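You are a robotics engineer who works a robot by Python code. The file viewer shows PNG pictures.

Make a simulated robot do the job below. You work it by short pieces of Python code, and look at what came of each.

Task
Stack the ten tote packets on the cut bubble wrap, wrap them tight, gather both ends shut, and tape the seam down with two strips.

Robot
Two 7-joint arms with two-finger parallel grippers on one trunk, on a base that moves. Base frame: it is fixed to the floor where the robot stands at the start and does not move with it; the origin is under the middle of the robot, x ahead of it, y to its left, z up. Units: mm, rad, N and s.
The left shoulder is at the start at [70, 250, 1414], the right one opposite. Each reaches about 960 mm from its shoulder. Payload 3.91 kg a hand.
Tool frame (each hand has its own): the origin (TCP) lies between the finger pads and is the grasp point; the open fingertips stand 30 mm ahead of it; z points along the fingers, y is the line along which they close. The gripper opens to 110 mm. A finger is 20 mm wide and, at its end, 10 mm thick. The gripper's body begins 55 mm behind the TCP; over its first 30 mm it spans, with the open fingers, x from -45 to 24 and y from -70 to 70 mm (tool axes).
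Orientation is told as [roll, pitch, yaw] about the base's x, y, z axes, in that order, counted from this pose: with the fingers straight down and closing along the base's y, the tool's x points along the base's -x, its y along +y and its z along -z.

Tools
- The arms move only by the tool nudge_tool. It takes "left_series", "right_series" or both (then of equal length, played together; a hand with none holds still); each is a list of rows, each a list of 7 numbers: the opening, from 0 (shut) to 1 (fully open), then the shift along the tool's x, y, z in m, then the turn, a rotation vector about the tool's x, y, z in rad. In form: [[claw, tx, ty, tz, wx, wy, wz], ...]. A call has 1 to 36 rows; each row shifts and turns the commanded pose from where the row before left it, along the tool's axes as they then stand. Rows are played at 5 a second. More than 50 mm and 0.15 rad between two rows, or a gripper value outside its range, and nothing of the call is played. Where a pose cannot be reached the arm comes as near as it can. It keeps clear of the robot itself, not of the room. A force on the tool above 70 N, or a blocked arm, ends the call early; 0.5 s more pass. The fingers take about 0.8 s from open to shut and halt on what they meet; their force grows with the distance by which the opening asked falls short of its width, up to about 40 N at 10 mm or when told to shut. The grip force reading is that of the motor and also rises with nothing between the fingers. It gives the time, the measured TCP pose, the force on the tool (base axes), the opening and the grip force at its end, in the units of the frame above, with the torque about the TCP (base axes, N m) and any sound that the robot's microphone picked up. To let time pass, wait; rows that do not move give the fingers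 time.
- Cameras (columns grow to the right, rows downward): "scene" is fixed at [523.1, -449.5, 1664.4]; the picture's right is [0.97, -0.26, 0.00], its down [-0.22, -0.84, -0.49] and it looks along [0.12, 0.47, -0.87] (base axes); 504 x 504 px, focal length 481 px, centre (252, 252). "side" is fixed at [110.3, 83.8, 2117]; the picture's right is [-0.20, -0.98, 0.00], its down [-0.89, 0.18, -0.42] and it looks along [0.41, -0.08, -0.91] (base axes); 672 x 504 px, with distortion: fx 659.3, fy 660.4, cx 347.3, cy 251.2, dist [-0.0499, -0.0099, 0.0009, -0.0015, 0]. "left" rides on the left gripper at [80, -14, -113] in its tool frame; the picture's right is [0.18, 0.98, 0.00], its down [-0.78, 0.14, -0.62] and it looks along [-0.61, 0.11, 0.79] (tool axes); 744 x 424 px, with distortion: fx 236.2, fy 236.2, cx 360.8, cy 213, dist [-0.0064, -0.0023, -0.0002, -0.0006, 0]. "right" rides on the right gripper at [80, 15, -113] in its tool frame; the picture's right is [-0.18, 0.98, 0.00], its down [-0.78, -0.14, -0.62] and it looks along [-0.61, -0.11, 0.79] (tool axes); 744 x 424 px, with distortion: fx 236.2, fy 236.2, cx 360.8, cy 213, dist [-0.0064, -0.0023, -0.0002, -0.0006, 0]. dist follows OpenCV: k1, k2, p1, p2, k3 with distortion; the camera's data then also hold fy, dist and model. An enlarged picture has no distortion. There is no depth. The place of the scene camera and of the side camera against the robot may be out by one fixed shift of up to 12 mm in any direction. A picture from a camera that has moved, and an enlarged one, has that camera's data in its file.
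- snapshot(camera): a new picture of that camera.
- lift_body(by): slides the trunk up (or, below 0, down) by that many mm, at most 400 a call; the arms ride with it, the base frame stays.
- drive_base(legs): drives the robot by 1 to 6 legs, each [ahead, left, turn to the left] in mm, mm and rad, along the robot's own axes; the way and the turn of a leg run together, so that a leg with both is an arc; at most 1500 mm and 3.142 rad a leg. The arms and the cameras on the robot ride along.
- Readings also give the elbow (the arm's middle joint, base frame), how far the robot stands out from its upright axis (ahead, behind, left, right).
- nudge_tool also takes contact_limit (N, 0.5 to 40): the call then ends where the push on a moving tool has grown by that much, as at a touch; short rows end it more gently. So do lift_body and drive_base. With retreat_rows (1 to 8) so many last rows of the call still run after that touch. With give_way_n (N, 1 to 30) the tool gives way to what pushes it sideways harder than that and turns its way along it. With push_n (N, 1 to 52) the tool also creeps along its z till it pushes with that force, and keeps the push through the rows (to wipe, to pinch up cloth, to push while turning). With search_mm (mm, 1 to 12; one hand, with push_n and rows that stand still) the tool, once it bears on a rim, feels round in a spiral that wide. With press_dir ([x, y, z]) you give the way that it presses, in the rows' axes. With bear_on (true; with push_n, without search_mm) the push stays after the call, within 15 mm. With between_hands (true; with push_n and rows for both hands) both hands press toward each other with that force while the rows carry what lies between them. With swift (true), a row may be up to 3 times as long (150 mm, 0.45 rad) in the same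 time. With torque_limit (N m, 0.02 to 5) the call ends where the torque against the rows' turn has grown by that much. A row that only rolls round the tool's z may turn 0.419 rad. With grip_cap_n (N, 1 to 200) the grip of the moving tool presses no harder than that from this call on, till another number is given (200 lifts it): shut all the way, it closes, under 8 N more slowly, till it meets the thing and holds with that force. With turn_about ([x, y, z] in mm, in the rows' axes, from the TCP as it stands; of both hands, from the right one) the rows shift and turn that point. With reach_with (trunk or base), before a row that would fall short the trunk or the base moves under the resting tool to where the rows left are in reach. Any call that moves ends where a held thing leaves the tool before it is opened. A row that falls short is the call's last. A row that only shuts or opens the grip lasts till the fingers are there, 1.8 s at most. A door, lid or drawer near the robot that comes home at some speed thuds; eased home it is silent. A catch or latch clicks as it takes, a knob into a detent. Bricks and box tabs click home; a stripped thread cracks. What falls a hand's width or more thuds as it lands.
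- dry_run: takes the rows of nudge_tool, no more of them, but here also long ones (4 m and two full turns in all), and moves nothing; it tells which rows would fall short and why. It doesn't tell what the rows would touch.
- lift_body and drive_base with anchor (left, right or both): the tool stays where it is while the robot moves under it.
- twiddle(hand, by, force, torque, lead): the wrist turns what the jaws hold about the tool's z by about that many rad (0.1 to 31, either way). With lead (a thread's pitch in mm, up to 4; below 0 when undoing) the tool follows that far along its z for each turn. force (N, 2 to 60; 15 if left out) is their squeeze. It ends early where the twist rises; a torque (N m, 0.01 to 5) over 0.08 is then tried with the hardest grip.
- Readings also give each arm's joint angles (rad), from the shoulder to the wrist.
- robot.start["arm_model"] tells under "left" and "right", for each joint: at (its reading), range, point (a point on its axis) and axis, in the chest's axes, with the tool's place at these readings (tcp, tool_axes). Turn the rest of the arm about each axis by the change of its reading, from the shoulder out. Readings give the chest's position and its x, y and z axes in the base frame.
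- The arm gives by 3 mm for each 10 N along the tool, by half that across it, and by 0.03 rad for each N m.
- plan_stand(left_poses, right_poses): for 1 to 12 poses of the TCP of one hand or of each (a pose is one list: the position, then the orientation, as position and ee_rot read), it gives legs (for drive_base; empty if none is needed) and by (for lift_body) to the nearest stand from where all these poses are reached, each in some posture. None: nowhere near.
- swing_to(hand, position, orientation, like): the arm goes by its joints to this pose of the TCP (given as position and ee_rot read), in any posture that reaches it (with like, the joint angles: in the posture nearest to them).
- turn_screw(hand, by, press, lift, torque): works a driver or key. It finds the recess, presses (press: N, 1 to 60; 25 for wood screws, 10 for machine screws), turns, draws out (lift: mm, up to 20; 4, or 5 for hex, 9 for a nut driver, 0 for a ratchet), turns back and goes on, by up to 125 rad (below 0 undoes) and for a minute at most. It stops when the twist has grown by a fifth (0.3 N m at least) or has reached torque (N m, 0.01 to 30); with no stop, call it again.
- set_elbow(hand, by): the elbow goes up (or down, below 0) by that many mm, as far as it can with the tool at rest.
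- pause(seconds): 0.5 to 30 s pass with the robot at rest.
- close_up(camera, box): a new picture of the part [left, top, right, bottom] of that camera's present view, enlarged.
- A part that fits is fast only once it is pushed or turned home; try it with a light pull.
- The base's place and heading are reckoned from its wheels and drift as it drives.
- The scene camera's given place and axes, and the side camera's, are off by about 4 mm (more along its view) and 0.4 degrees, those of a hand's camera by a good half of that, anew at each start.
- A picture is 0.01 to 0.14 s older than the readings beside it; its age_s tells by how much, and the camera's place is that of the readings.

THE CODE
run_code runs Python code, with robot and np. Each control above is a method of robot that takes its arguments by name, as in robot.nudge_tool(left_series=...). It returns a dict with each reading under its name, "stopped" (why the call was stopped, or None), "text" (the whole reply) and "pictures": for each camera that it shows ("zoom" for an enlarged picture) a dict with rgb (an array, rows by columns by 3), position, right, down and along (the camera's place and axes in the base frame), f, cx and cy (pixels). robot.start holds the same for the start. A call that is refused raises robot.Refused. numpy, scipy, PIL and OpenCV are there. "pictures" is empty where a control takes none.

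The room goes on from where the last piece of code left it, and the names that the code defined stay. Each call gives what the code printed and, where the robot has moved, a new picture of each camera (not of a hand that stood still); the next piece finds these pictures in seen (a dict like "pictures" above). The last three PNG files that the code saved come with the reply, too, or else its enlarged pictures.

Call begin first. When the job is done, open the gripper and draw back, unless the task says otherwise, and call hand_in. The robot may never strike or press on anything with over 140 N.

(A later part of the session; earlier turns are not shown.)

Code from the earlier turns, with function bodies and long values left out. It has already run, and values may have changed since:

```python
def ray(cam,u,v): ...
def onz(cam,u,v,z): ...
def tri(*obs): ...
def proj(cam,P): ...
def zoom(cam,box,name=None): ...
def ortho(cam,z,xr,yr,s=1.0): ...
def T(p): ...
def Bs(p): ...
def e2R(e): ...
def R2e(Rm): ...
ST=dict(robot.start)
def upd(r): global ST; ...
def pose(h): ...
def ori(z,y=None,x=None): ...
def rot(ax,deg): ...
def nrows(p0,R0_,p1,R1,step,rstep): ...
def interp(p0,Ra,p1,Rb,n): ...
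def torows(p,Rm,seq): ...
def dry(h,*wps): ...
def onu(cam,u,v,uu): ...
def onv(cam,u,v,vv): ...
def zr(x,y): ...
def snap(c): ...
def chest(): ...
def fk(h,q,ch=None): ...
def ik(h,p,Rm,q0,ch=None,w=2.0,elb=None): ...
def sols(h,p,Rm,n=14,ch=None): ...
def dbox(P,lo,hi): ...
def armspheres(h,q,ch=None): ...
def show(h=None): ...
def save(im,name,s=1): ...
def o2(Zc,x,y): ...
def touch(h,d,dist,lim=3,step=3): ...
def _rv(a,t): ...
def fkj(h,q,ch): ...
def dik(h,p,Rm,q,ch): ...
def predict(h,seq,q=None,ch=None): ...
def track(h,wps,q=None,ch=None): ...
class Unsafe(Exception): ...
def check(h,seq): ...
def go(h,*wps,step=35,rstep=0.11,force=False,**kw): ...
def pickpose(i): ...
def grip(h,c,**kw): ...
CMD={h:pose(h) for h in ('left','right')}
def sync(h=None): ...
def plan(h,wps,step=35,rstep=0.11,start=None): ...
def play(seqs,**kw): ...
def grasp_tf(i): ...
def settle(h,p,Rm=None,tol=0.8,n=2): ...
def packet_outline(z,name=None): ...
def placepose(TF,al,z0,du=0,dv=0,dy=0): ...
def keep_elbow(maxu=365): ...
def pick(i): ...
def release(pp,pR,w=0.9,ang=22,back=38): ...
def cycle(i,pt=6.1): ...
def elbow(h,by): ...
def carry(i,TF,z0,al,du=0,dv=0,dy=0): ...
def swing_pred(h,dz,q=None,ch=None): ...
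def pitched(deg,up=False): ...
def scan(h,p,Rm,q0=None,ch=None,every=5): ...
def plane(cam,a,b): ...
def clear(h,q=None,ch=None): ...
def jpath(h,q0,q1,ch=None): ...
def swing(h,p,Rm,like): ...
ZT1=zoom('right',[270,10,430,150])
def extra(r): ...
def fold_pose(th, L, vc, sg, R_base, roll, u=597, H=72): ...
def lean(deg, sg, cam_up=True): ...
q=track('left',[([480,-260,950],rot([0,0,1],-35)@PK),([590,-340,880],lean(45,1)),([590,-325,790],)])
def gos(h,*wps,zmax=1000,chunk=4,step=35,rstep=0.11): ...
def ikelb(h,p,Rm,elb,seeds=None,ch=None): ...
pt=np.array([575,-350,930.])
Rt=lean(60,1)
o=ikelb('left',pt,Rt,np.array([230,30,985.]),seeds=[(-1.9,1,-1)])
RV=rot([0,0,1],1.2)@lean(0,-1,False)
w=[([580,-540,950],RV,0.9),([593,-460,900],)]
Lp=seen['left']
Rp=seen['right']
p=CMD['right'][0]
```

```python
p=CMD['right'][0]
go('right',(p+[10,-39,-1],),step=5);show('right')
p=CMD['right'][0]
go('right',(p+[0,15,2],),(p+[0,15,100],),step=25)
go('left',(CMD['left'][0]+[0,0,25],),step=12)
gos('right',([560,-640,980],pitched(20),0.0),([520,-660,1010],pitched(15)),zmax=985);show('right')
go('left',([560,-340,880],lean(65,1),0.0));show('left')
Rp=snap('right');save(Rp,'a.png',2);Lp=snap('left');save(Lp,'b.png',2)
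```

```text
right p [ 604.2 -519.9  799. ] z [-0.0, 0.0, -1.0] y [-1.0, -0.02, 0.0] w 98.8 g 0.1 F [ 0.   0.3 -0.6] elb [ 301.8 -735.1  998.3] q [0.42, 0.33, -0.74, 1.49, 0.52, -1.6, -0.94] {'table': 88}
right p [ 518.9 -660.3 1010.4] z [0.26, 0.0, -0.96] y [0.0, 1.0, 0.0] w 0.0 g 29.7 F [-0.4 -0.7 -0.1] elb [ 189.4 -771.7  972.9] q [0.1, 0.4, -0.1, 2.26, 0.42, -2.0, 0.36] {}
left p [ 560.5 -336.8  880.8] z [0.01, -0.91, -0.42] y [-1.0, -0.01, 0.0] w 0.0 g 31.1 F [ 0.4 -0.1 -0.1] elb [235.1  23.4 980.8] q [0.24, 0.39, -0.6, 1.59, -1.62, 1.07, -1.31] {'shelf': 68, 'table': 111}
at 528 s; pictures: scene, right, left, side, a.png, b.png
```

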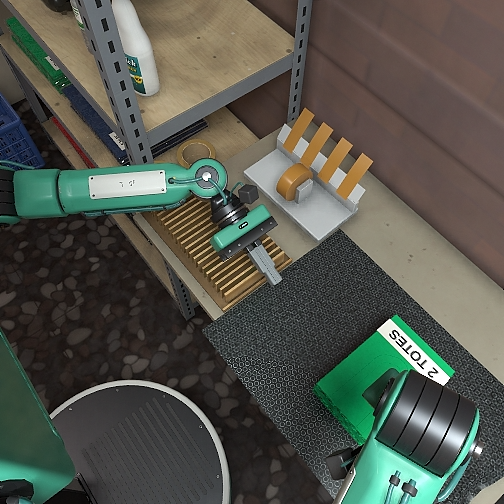

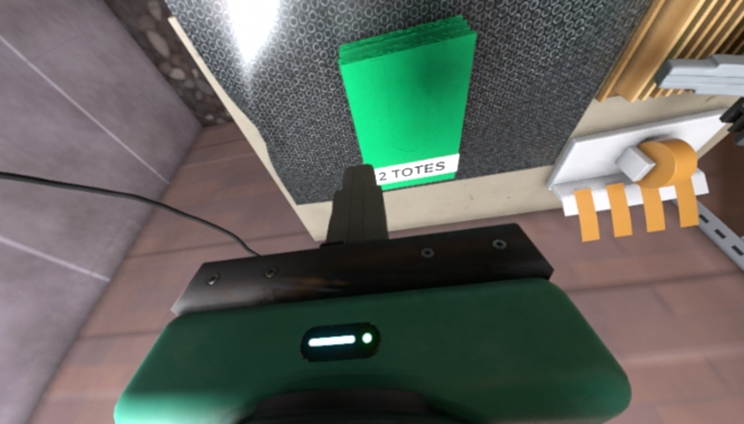

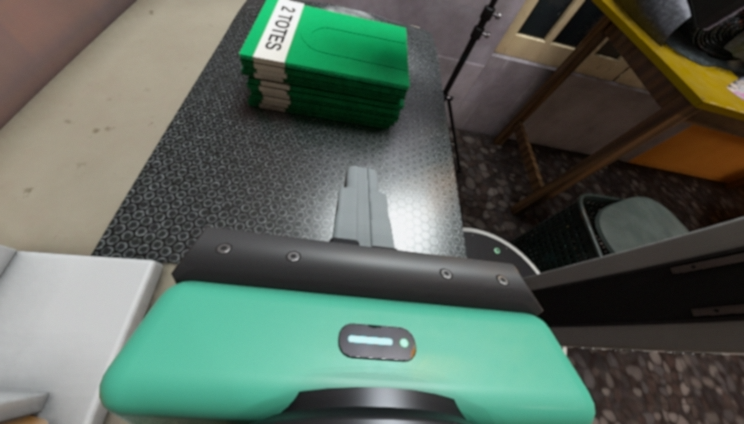

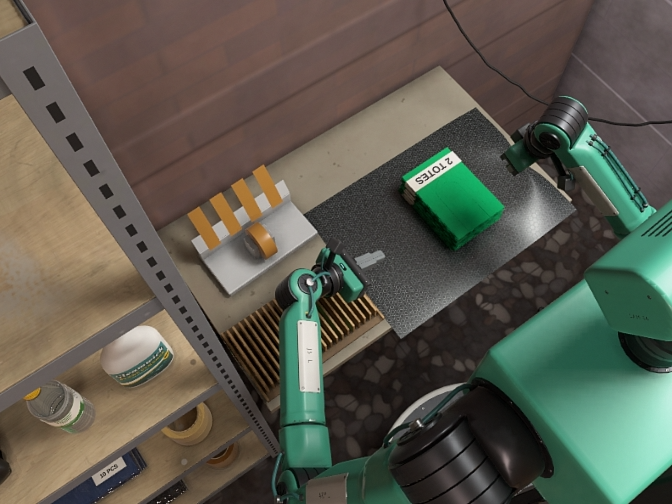

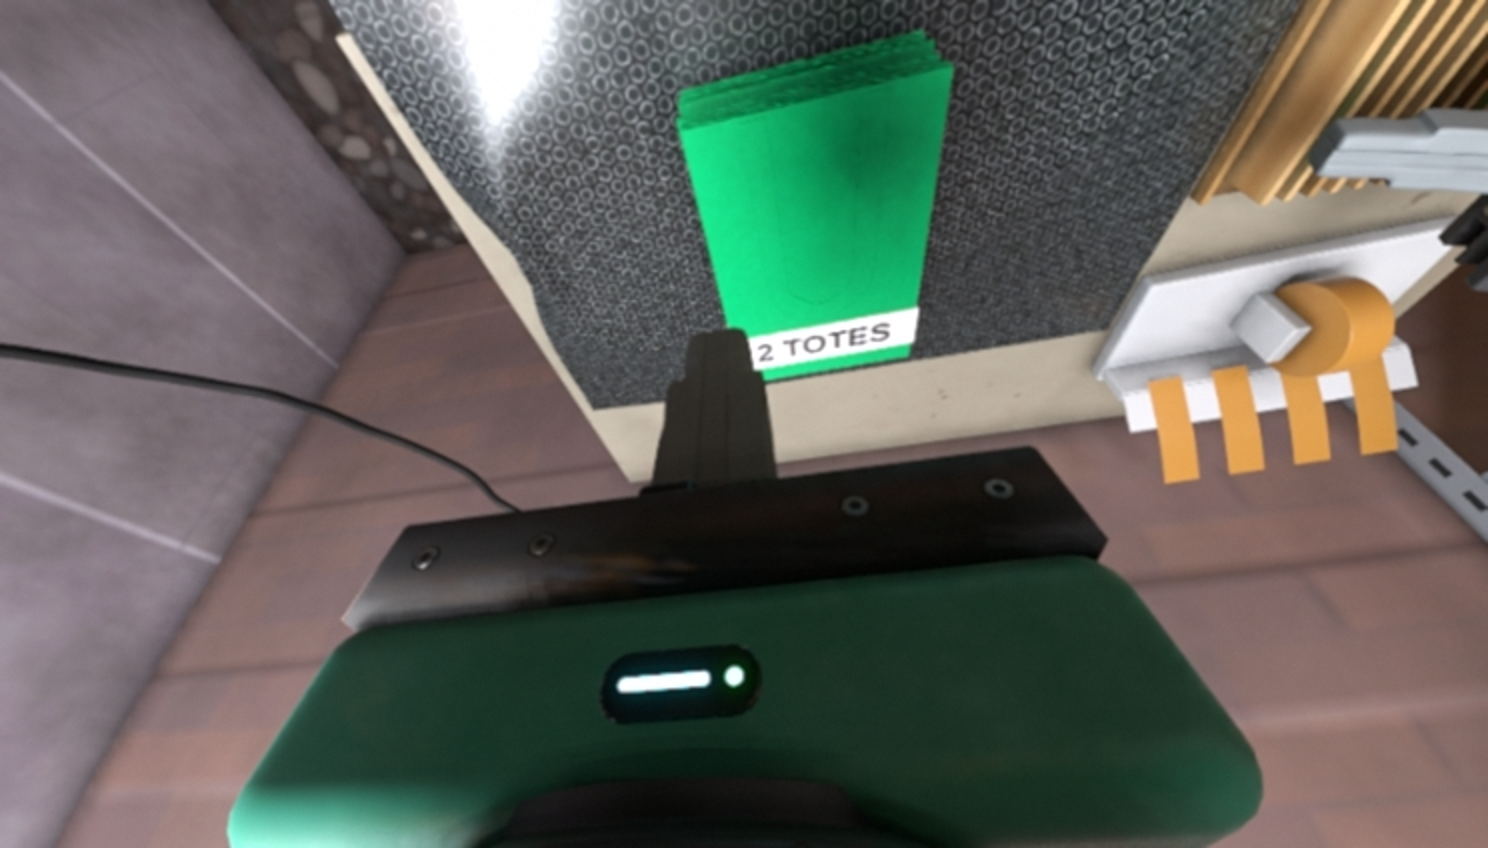

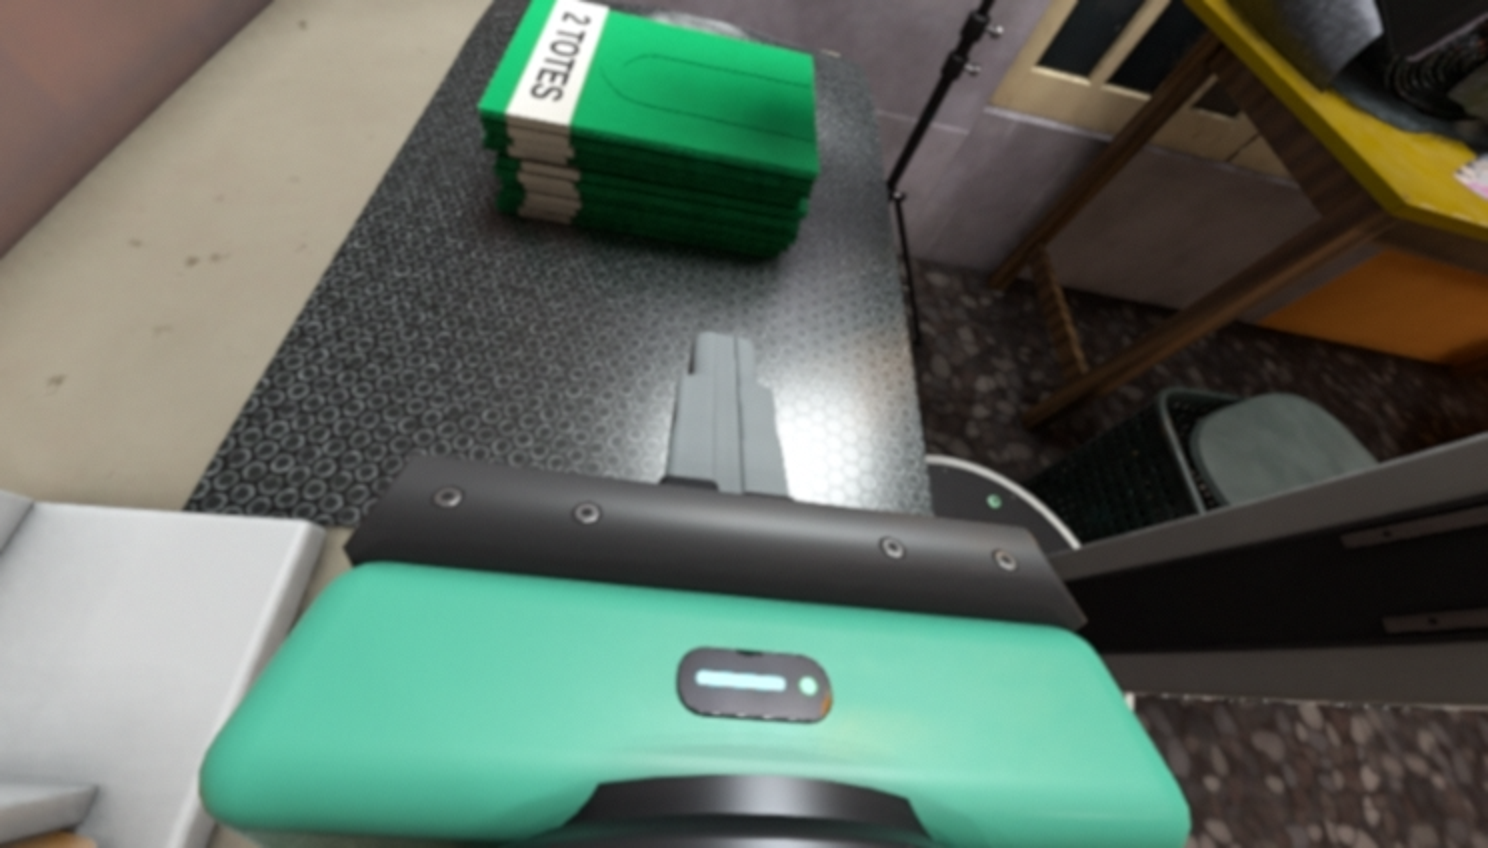

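```python
for n,a,b in [('NL',(953,65),(818,175)),('FL',(908,358),(479,106)),('NR',(681,129),(812,56))]:
    p,e=tri(o2(Rp,*a),o2(Lp,*b));print(n,T(p),e)
print('sheet FL',T(onz(*o2(Lp,186,511),762)),'far',T(onz(*o2(Lp,400,160),762)),'near',T(onz(*o2(Lp,932,510),762)),T(onz(*o2(Lp,890,200),762)))
Zt=zoom('right',[550,150,744,260]);save(Zt,'a.png',2)
```

```text
NL [ 508.1 -537.4  828.7] [2.1, 2.1]
FL [ 704.7 -532.4  831.5] [0.2, 0.2]
NR [ 510.9 -672.6  829.5] [2.3, 2.3]
sheet FL [ 783.2 -311.8  762. ] far [ 786.  -562.7  762. ] near [ 420.1 -360.8  762. ] [ 422.  -629.9  762. ]
at 528 s; pictures: a.png
```

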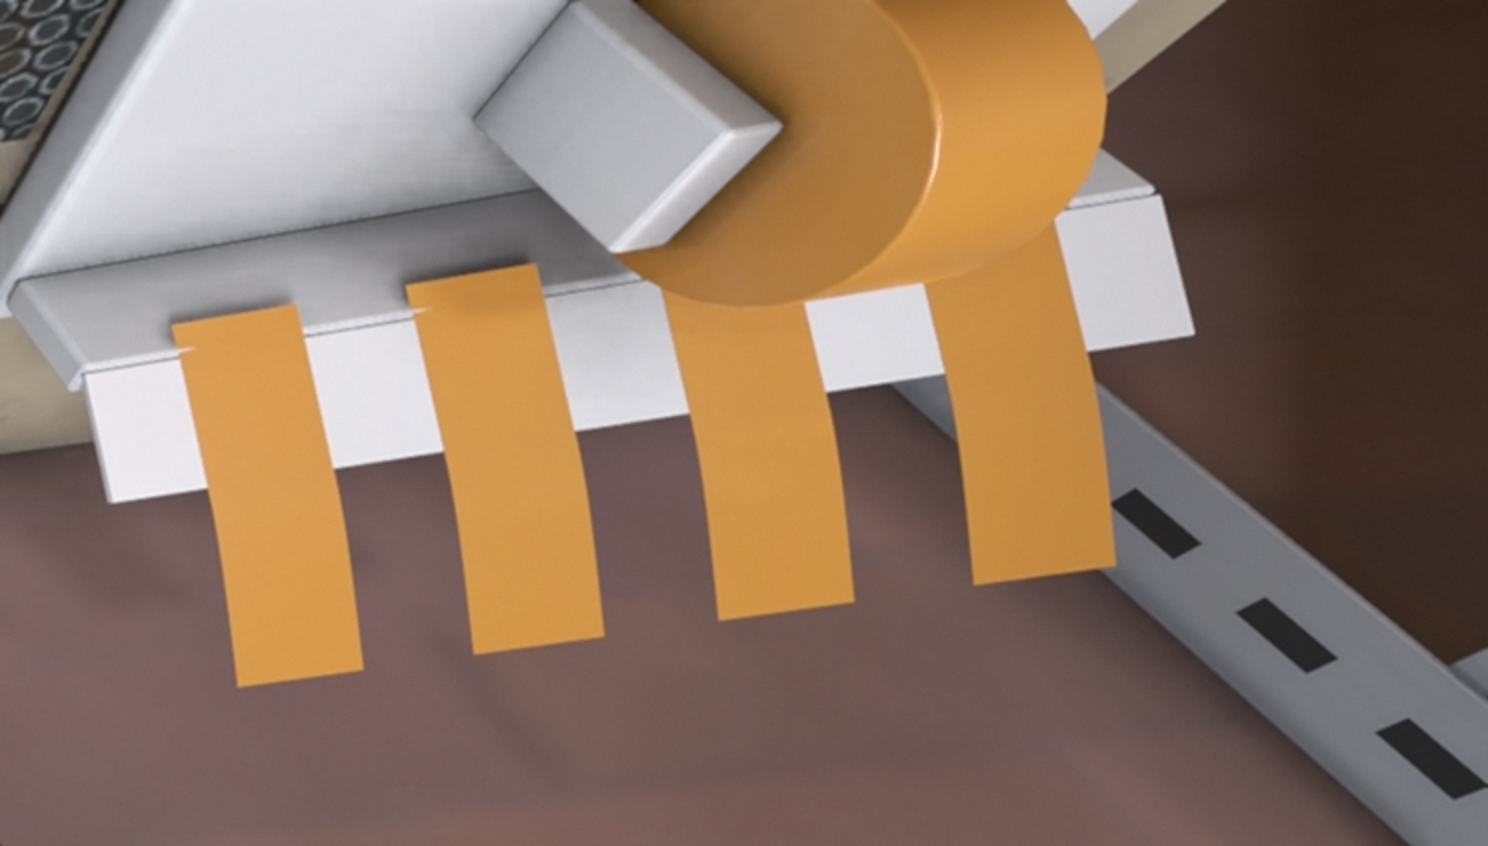

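```python
Rv=ori([0.93,0,-0.37],x=[0,0,1])
track('left',[([560,-300,930],ori([0.55,-0.8,-0.15],x=[0,0,1])),([640,-200,930],ori([0.99,-0.1,-0.05],x=[0,0,1]))])
tp={'t1 topR':((591,743),(238,688)),'t1 topL':((669,715),(364,669)),'t1 botR':((513,383),(172,324)),'t1 botL':((603,365),(297,304)),
't2 topR':((733,692),(473,655)),'t2 topL':((804,666),(605,636)),'t2 botR':((679,346),(407,285)),'railTopR':((483,580),(109,503)),'railBotR':((448,440),(84,374)),'t4 topL':((1037,582),(1116,566))}
for k,(a,b) in tp.items():
    p,e=tri(o2(ZT1,*a),o2(Zt,*b));print(k,T(p),e)
```

```text
[ 560. -300.  930.] err 0.0 [-0.1, 0.33, -0.36, 1.84, -1.67, 0.58, -1.24] elb [114.1   3.3 960.5] wr [ 453.7 -145.3  959.1] {'shelf': 73, 'table': 115}
   [ 640. -200.  930.] err 0.0 [-0.19, -0.17, -0.01, 1.78, -2.27, 0.15, -1.04] elb [  80.8 -187.8  950.2] wr [ 451.2 -180.9  939.6] {'shelf': 114}
t1 topR [ 873.5 -282.9  889.9] [0.5, 0.5]
t1 topL [ 868.8 -255.2  890.9] [0.5, 0.5]
t1 botR [ 811.7 -287.2  812.3] [0.1, 0.1]
t1 botL [ 804.5 -263.   816.6] [0.2, 0.2]
t2 topR [ 869.5 -228.3  890.3] [0.5, 0.5]
t2 topL [ 866.4 -199.5  890.7] [0.6, 0.6]
t2 botR [ 803.9 -236.7  815.7] [0.3, 0.3]
railTopR [ 839.9 -308.4  847.9] [0.2, 0.2]
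railBotR [ 819.5 -309.   819.1] [0.1, 0.1]
t4 topL [861.3 -88.2 890.6] [0.8, 0.8]
at 528 s; pictures: none, as the robot has not moved
```

```python
go('left',([490,-330,900],ori([0.4,-0.88,-0.25],x=[0,0,1])))
go('right',([490,-640,990],pitched(20)))
r=upd(robot.drive_base(legs=[[60,0,0]]));sync();print(r['stopped'],T(list(r['robot x, y, heading'][:2])+[0]),r['robot x, y, heading']);show()
Rp=snap('right');save(Rp,'a.png',2);Lp=snap('left');save(Lp,'b.png',2)
```

```text
None [ 122.9 -366.9    0. ] [262.5, -284.3, 0.423]
left p [ 549.  -331.5  901.5] z [0.4, -0.88, -0.25] y [-0.91, -0.41, -0.0] w 0.0 g 30.6 F [ 0.3 -0.3  0.2] elb [151.1  22.8 970.7] q [-0.16, 0.38, -0.46, 1.89, -1.74, 0.65, -1.23] {'shelf': 114, 'table': 114}
right p [ 549.4 -641.1  991.7] z [0.34, 0.0, -0.94] y [-0.0, 1.0, 0.0] w 0.0 g 29.5 F [ 0.1 -0.5  0.5] elb [ 200.7 -785.7  976.5] q [-0.03, 0.45, -0.16, 2.34, 0.36, -1.85, 0.44] {}
at 532 s; pictures: scene, right, left, side, a.png, b.png
```

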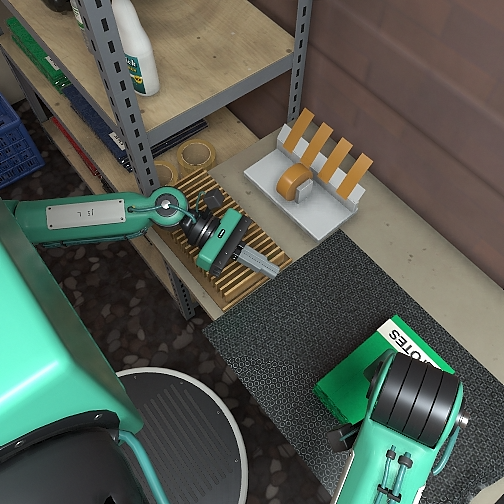

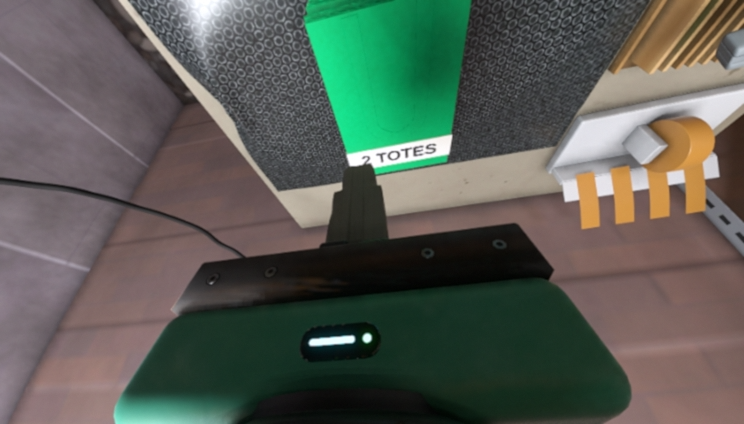

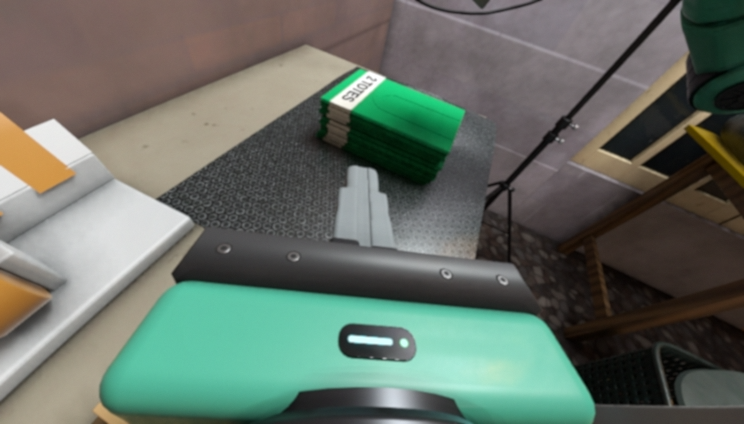

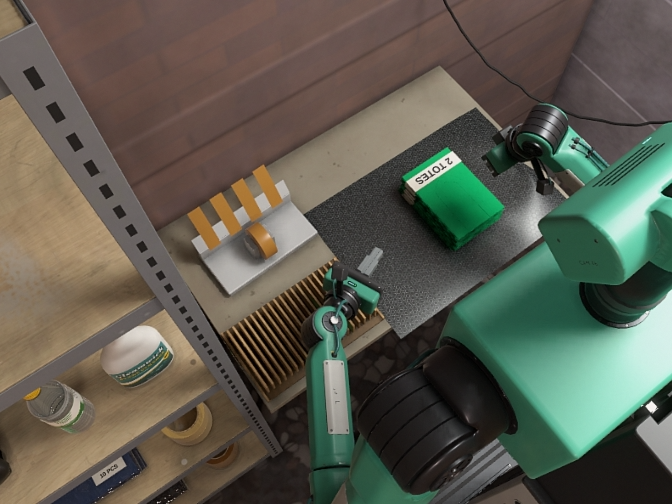

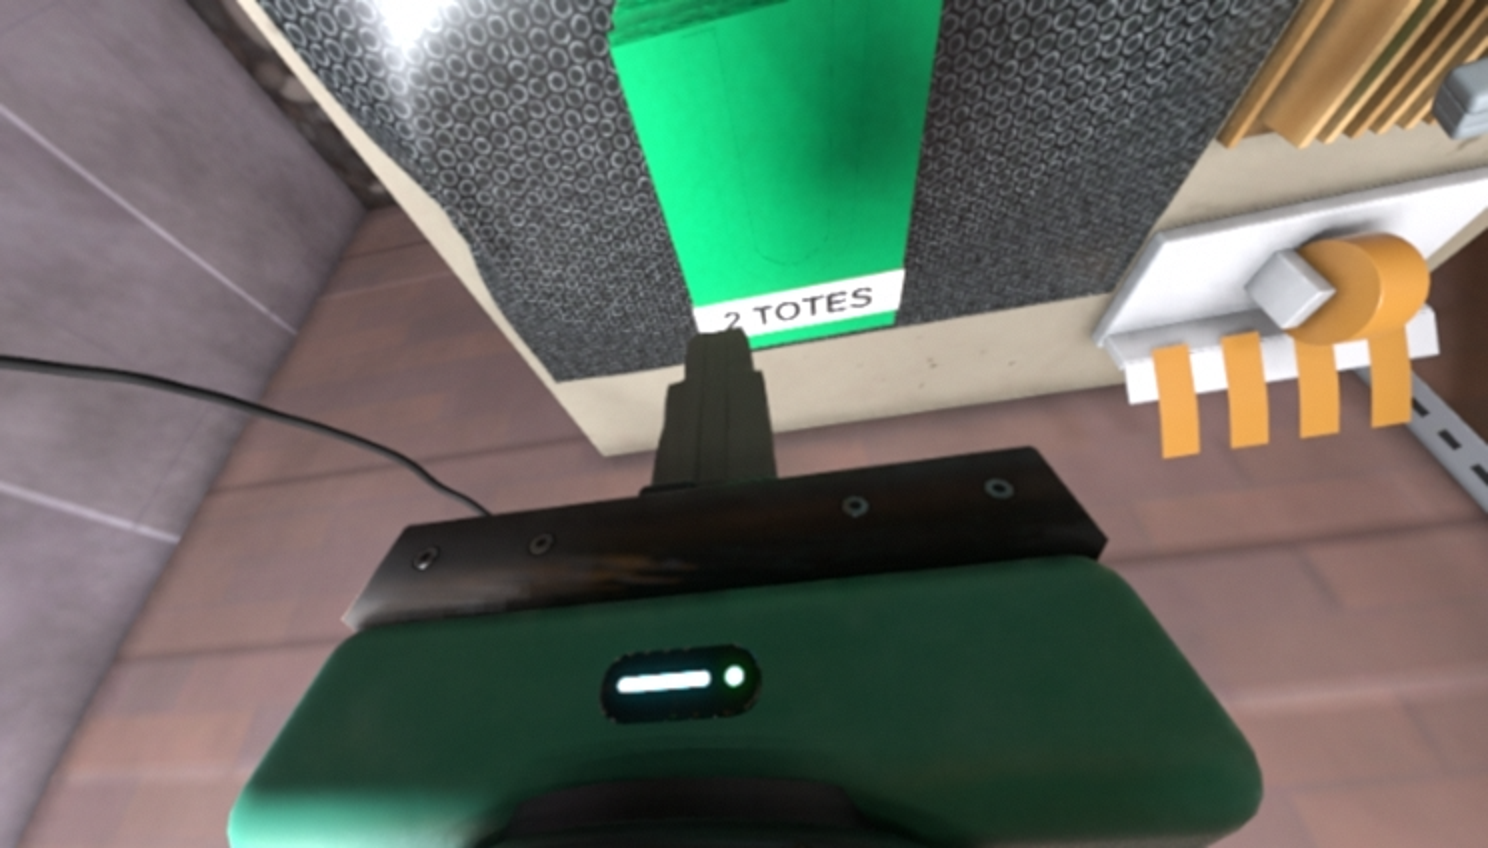

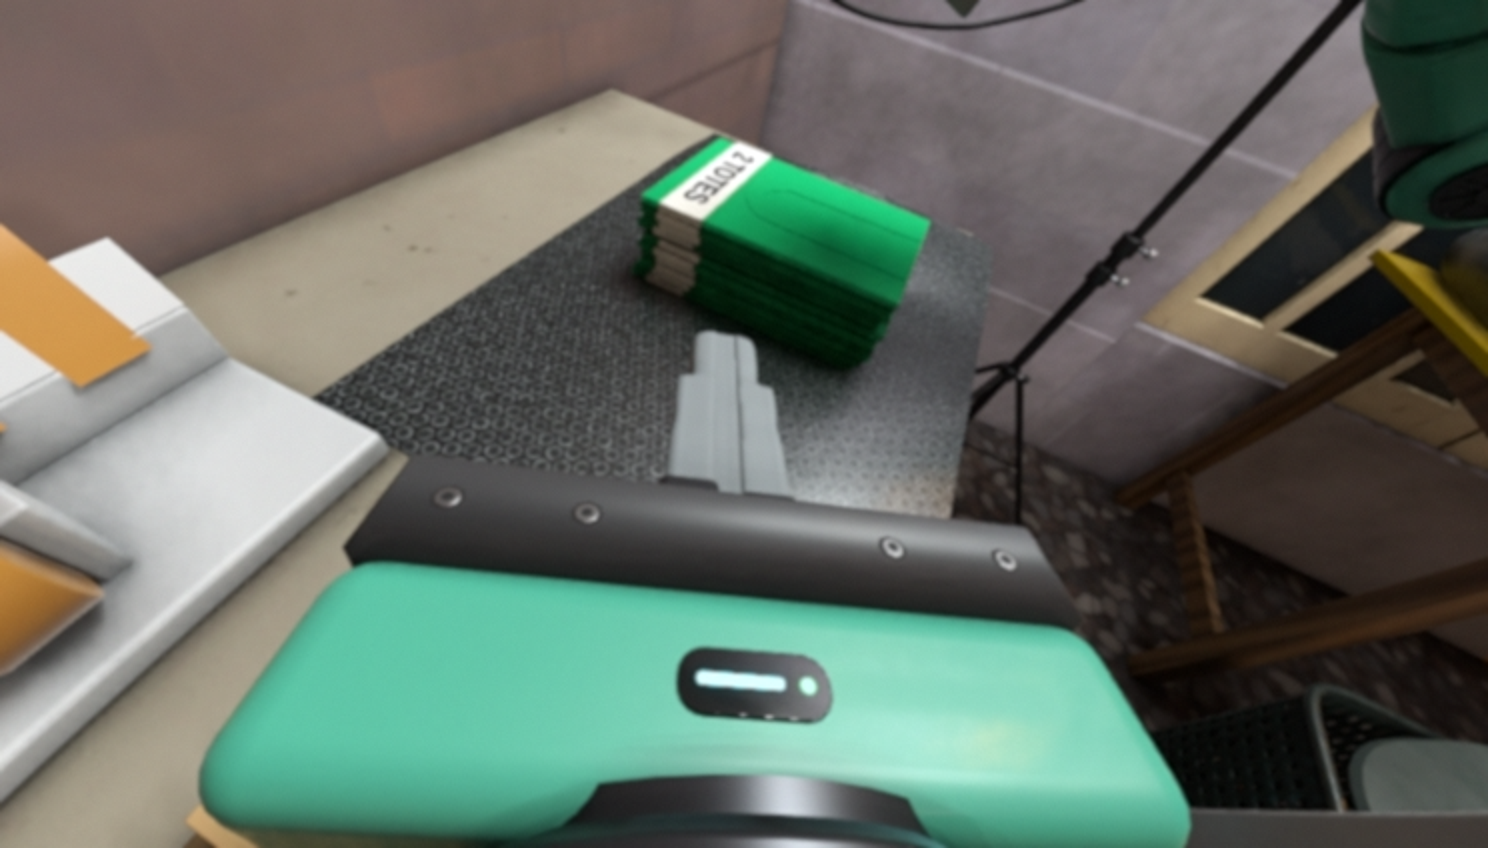

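```python
print('stack FL',T(tri(o2(Rp,895,324),o2(Lp,642,196))[0]),'NR',T(tri(o2(Rp,612,47),o2(Lp,930,221))[0]),'sheet near',T(onz(*o2(Lp,950,515),762)))
def tipw(tip,yaw,pitch,c=None,n=1):
    y,p=np.radians(yaw),np.radians(pitch);z=np.array([np.cos(p)*np.cos(y),np.cos(p)*np.sin(y),-np.sin(p)])
    return (np.array(tip,float)-30*z,ori(z,x=[0,0,1]),c,n)
go('right',([480,-700,990],pitched(30)));show('right')
w=[tipw([450,-330,870],-55,10),tipw([395,-308,830],-50,0),tipw([395,-308,744],-48,0),tipw([433,-350,744],-48,0)]
q=track('left',w)
w2=[tipw([436,-352,775],-48,0),tipw([448,-358,800],-48,8),tipw([460,-365,826],-50,15),tipw([520,-375,840],-62,20),tipw([606,-385,845],-89,20),tipw([606,-440,870],-89,30),tipw([606,-535,868],-89,45),tipw([606,-556,845],-89,52)]
q=track('left',w2,q)
```

```text
stack FL [ 703.  -530.3  832.2] NR [ 510.6 -671.5  831.2] sheet near [ 419.4 -453.4  762. ]
Traceback (most recent call last):
  File "code78", line 6, in <module>
    go('right',([480,-700,990],pitched(30)));show('right')
    ~~^^^^^^^^^^^^^^^^^^^^^^^^^^^^^^^^^^^^^^
  File "code31", line 47, in go
    if not force: check(h,s)
                  ~~~~~^^^^^
  File "code31", line 44, in check
    if bad or em>4: raise Unsafe(f'{h} {bad} err {em:.1f} q {np.round(q,2).tolist()}')
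                    ^^^^^^^^^^^^^^^^^^^^^^^^^^^^^^^^^^^^^^^^^^^^^^^^^^^^^^^^^^^^^^^^^^
Unsafe: right {} err 15.1 q [-0.42, 0.55, 0.1, 2.46, 0.4, -1.48, 0.36]
at 532 s; pictures: none, as the robot has not moved
```

```python
go('right',([520,-740,930],pitched(35)));show('right')
w=[tipw([450,-330,870],-55,10),tipw([395,-308,830],-50,0),tipw([395,-308,744],-48,0),tipw([433,-350,744],-48,0)]
q=track('left',w)
w2=[tipw([436,-352,775],-48,0),tipw([448,-358,800],-48,8),tipw([460,-365,826],-50,15),tipw([520,-375,840],-62,20),tipw([606,-385,845],-89,20),tipw([606,-440,870],-89,30),tipw([606,-535,868],-89,45),tipw([606,-556,845],-89,52)]
q=track('left',w2,q)
```

```text
right p [ 517.7 -742.9  927.8] z [0.57, -0.0, -0.82] y [0.0, 1.0, -0.0] w 0.0 g 29.2 F [0.  0.1 0. ] elb [  51.5 -825.  1027.8] q [-0.48, 0.54, 0.13, 2.29, 0.38, -1.18, 0.28] {'lamp': 59}
   [ 433.1 -305.8  875.2] err 0.1 [-0.56, 0.35, -0.37, 1.99, -1.44, 0.47, -1.72] elb [   8.6   10.5 1009. ] wr [ 325.8 -152.5  908.3] {'table': 94}
   [ 375.7 -285.   830. ] err 0.1 [-0.72, 0.12, -0.17, 1.79, -1.02, 0.81, -2.31] elb [ -52.7  -71.8 1027.3] wr [ 253.6 -139.4  830.1] {'table': 80}
   [ 374.9 -285.7  744. ] err 0.0 [-0.6, 0.04, -0.11, 1.47, -0.95, 0.95, -2.5] elb [ -17.6 -105.5  999.7] wr [ 247.9 -144.4  744.1] {'table': 58}
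   [ 412.9 -327.7  744. ] err 0.0 [-0.52, -0.01, -0.16, 1.43, -0.99, 0.87, -2.48] elb [   9.9 -126.8  984.1] wr [ 285.9 -186.4  744.1] {'table': 20}
   [ 415.9 -329.7  775. ] err 0.0 [-0.56, 0.01, -0.19, 1.55, -1.03, 0.81, -2.41] elb [  -3.9 -118.9  991.4] wr [ 288.9 -188.4  775.1] {'table': 19}
   [ 428.1 -335.9  804.2] err 0.1 [-0.58, 0.11, -0.31, 1.74, -1.21, 0.54, -2.15] elb [ -8.4 -80.2 996.1] wr [ 302.3 -196.   830.7] {'table': 24}
   [ 441.4 -342.8  833.8] err 0.2 [-0.46, 0.36, -0.57, 1.89, -1.63, 0.21, -1.54] elb [ 41.9  12.  993.2] wr [ 323.4 -202.2  883. ] {'table': 51}
   [ 506.8 -350.1  850.3] err 0.2 [-0.24, 0.36, -0.54, 1.87, -1.94, 0.53, -1.13] elb [120.1  14.  969.7] wr [ 423.  -192.5  915.3] {'table': 62}
   [ 605.5 -356.8  855.3] err 0.0 [0.21, 0.36, -0.64, 1.5, -1.5, 0.99, -1.46] elb [289.2  12.  974.6] wr [ 602.4 -178.3  920.3] {'table': 71, 'shelf': 52}
   [ 605.5 -414.   885. ] err 0.1 [0.32, 0.34, -0.79, 1.62, -1.81, 0.94, -1.07] elb [328.2  -0.6 982.8] wr [ 602.7 -249.5  980.1] {'shelf': 60, 'table': 98}
   [ 605.6 -513.8  889.2] err 0.0 [0.48, 0.14, -0.97, 1.54, -2.21, 1.06, -0.68] elb [385.6 -81.3 991.8] wr [ 603.3 -379.5 1023.6] {'shelf': 74}
   [ 605.7 -537.5  868.6] err 0.0 [0.52, 0.06, -1.03, 1.45, -2.31, 1.11, -0.61] elb [ 399.2 -112.3  997.7] wr [ 603.6 -420.6 1018.4] {'shelf': 81}
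at 534 s; pictures: scene, right, side
```

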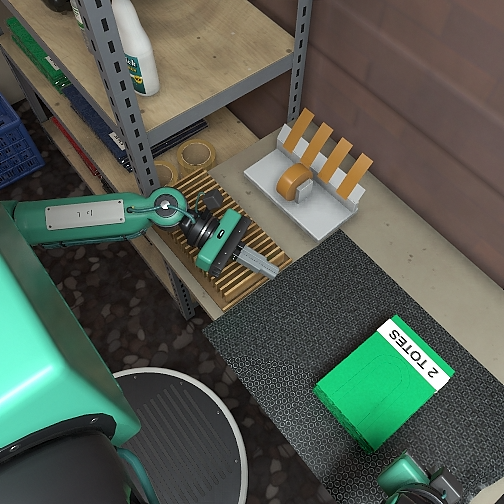

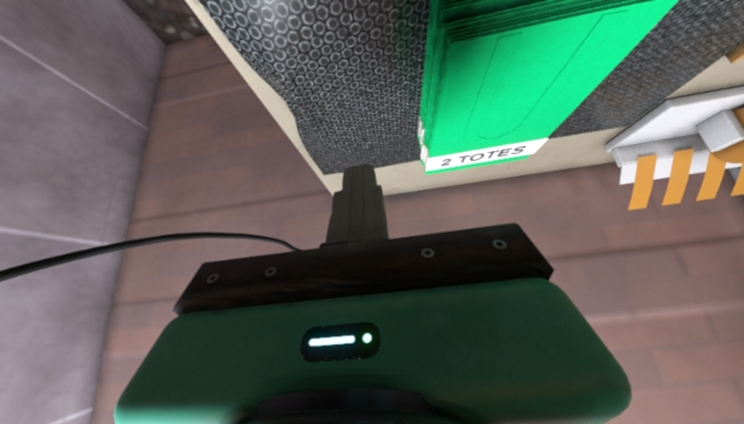

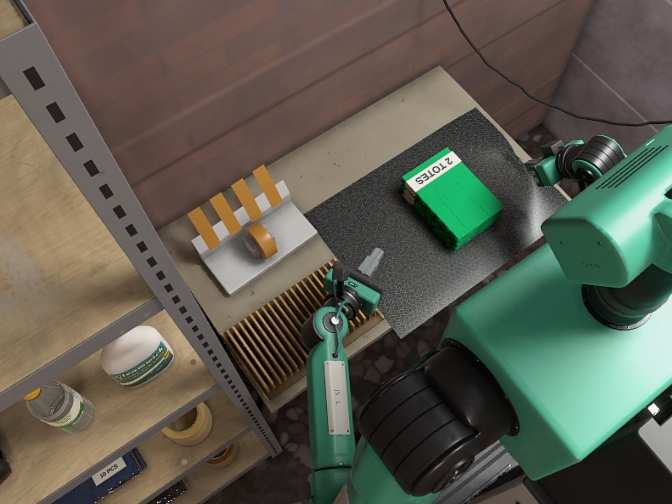

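```python
go('left',*w[:3]);show('left')
zoom('left',[220,40,520,250],'a.png')
go('left',w[3],step=10,contact_limit=3);show('left')
zoom('left',[220,40,520,250],'b.png')
```

```text
left p [ 377.2 -287.6  742.2] z [0.67, -0.75, -0.0] y [-0.75, -0.67, -0.0] w 0.0 g 31.0 F [0.4 0.1 0. ] elb [ -13.7 -107.6  997.8] q [-0.59, 0.03, -0.11, 1.45, -0.96, 0.95, -2.5] {'table': 56}
left p [ 412.8 -327.4  743.8] z [0.66, -0.75, -0.0] y [-0.75, -0.66, -0.0] w 0.0 g 30.8 F [ 0.1 -0.1  0.2] elb [  10.9 -123.3  986.7] q [-0.52, -0.01, -0.16, 1.43, -1.0, 0.88, -2.48] {'table': 22}
at 540 s; pictures: scene, left, side, a.png, b.png
```

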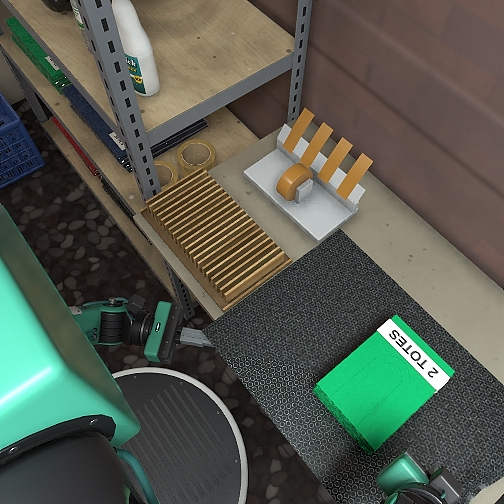

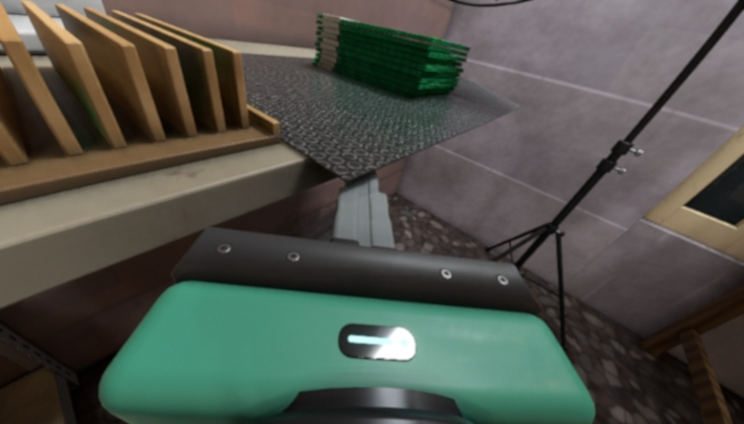

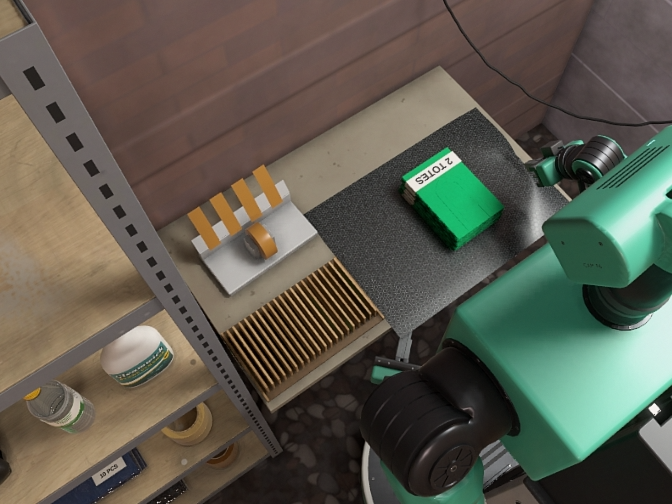

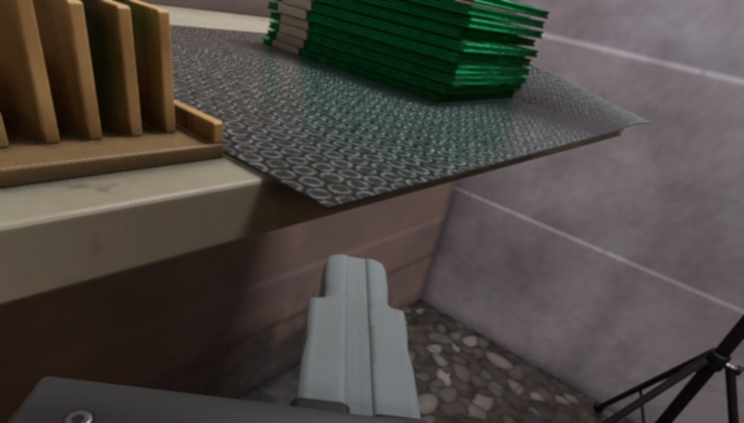

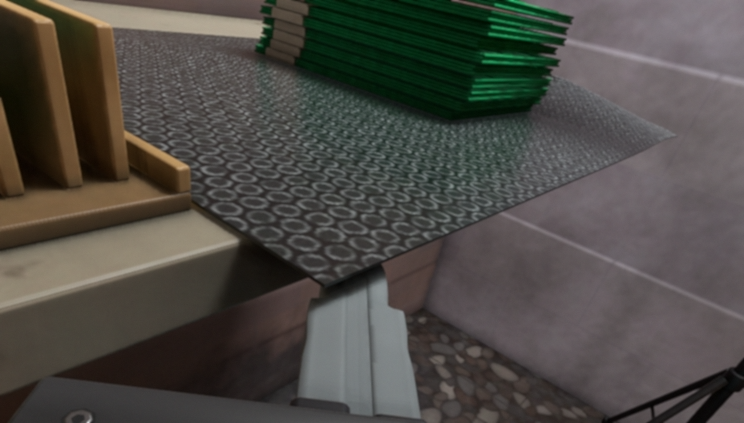

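```python
go('left',*w2[:3],step=12);show('left');save(snap('left'),'a.png')
go('left',*w2[3:5],step=14);show('left')
zoom('side',[280,110,530,350],'b.png')
```

```text
left p [ 442.2 -340.8  833.2] z [0.63, -0.74, -0.26] y [-0.76, -0.65, 0.0] w 0.0 g 30.8 F [-0.4 -0.4  1.1] elb [ 30.8   0.7 992. ] q [-0.48, 0.32, -0.52, 1.89, -1.63, 0.26, -1.57] {'table': 68}
left p [ 607.1 -355.8  856.5] z [0.02, -0.94, -0.34] y [-1.0, -0.02, 0.01] w 0.0 g 31.5 F [0.2 0.5 0. ] elb [283.4   5.7 970.2] q [0.19, 0.34, -0.6, 1.51, -1.54, 1.02, -1.45] {'shelf': 58, 'table': 76}
at 545 s; pictures: scene, left, side, a.png, b.png
```

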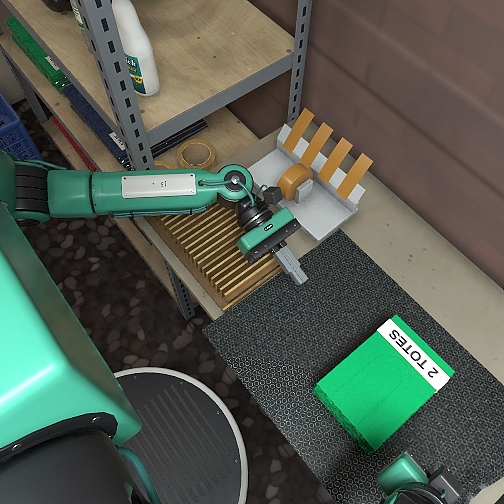

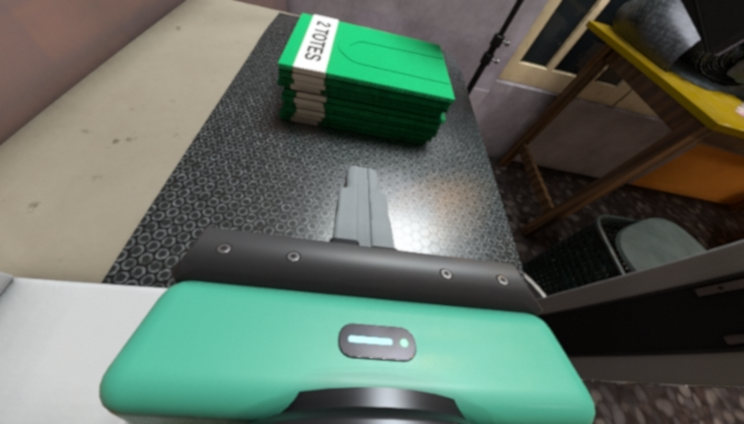

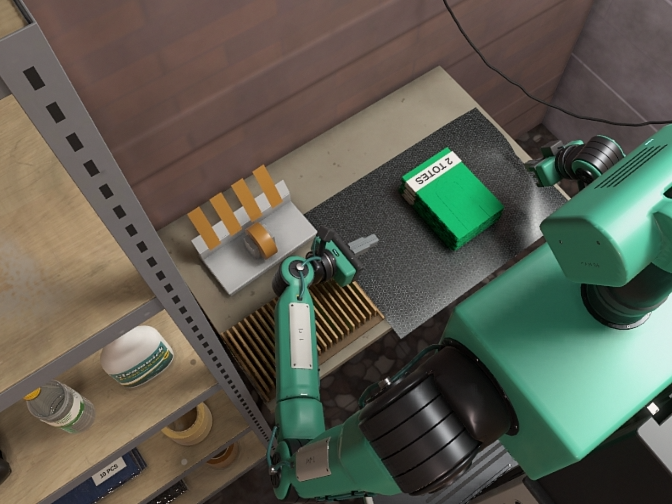

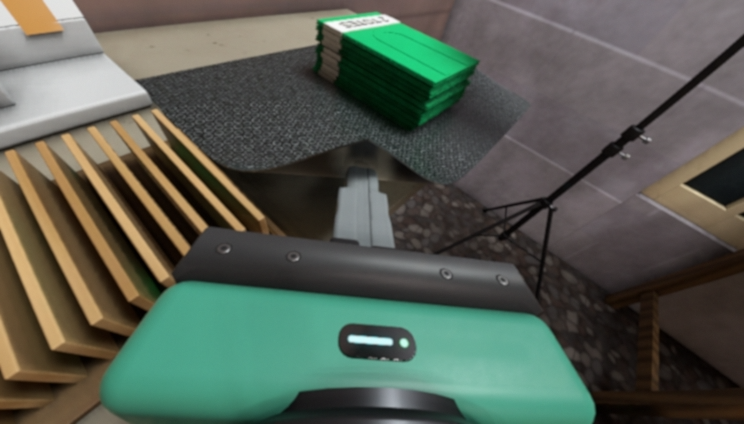

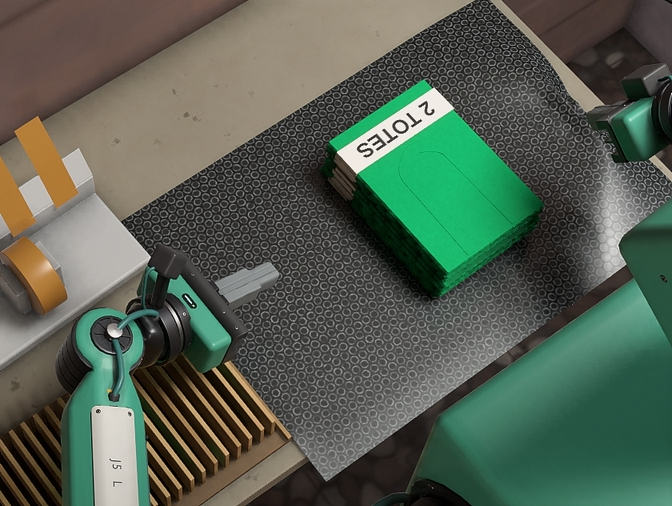

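```python
go('left',tipw([520,-340,870],-70,15),*w[:3]);
go('left',w[3],step=12)
w2=[tipw([436,-355,778],-48,0),tipw([452,-372,790],-48,18),tipw([490,-405,796],-55,28)]
go('left',*w2,step=10);show('left');save(snap('left'),'a.png')
zoom('scene',[150,230,400,480],'b.png')
```

```text
left p [ 473.9 -384.3  809. ] z [0.51, -0.73, -0.47] y [-0.82, -0.57, -0.0] w 0.0 g 30.8 F [-0.1  1.  -0.1] elb [ 47.4 -96.4 971.1] q [-0.43, 0.08, -0.41, 1.85, -2.34, 0.61, -1.08] {'table': 46}
at 553 s; pictures: scene, left, side, a.png, b.png
```

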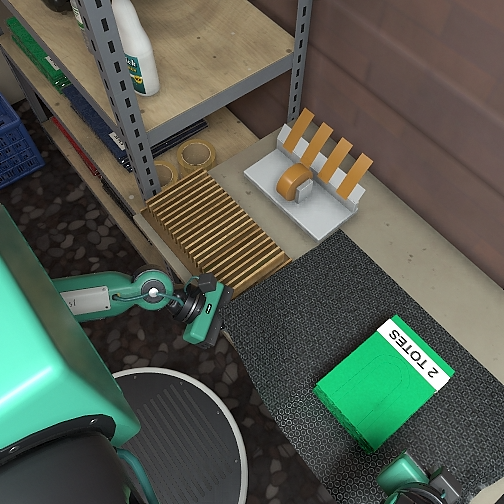

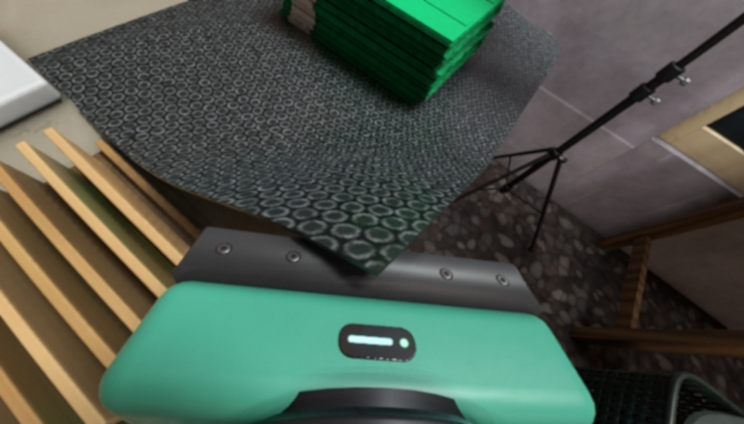

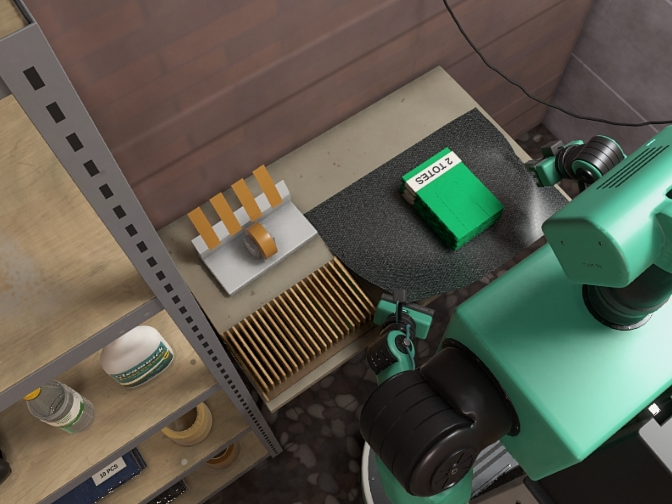

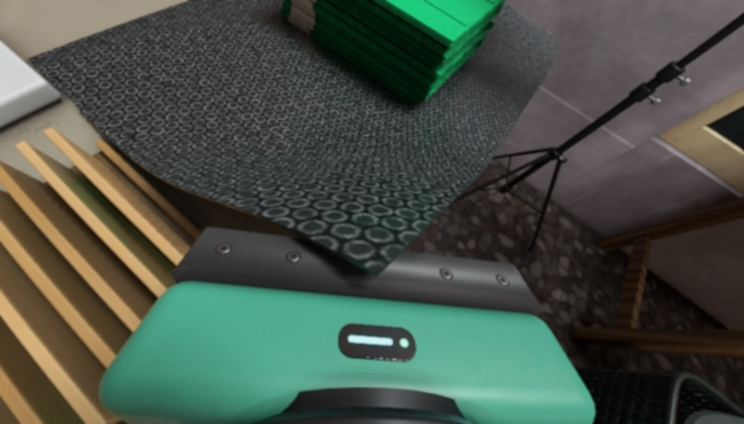

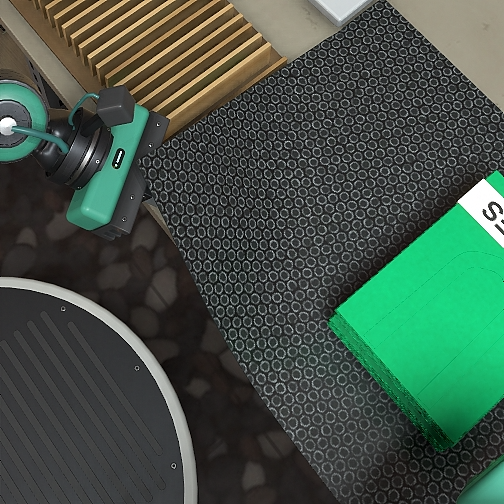

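```python
go('left',tipw([520,-420,808],-64,27),tipw([555,-428,815],-76,26),step=10);show('left');save(snap('left'),'a.png')
go('left',tipw([606,-435,822],-89,25),step=10);show('left')
zoom('side',[280,110,530,350],'b.png')
```

```text
left p [ 546.7 -402.3  827.7] z [0.22, -0.87, -0.44] y [-0.97, -0.25, -0.0] w 0.0 g 30.3 F [ 0.  -0.2  0.9] elb [185.1 -53.4 943.9] q [-0.07, 0.18, -0.5, 1.69, -2.02, 0.88, -1.22] {'table': 58}
left p [ 604.5 -409.1  834.7] z [0.01, -0.91, -0.42] y [-1.0, -0.02, 0.0] w 0.0 g 31.3 F [ 0.7 -0.2 -0.4] elb [276.3 -64.  947.3] q [0.16, 0.16, -0.53, 1.46, -1.82, 1.09, -1.38] {'shelf': 116, 'table': 63}
at 559 s; pictures: scene, left, side, a.png, b.png
```

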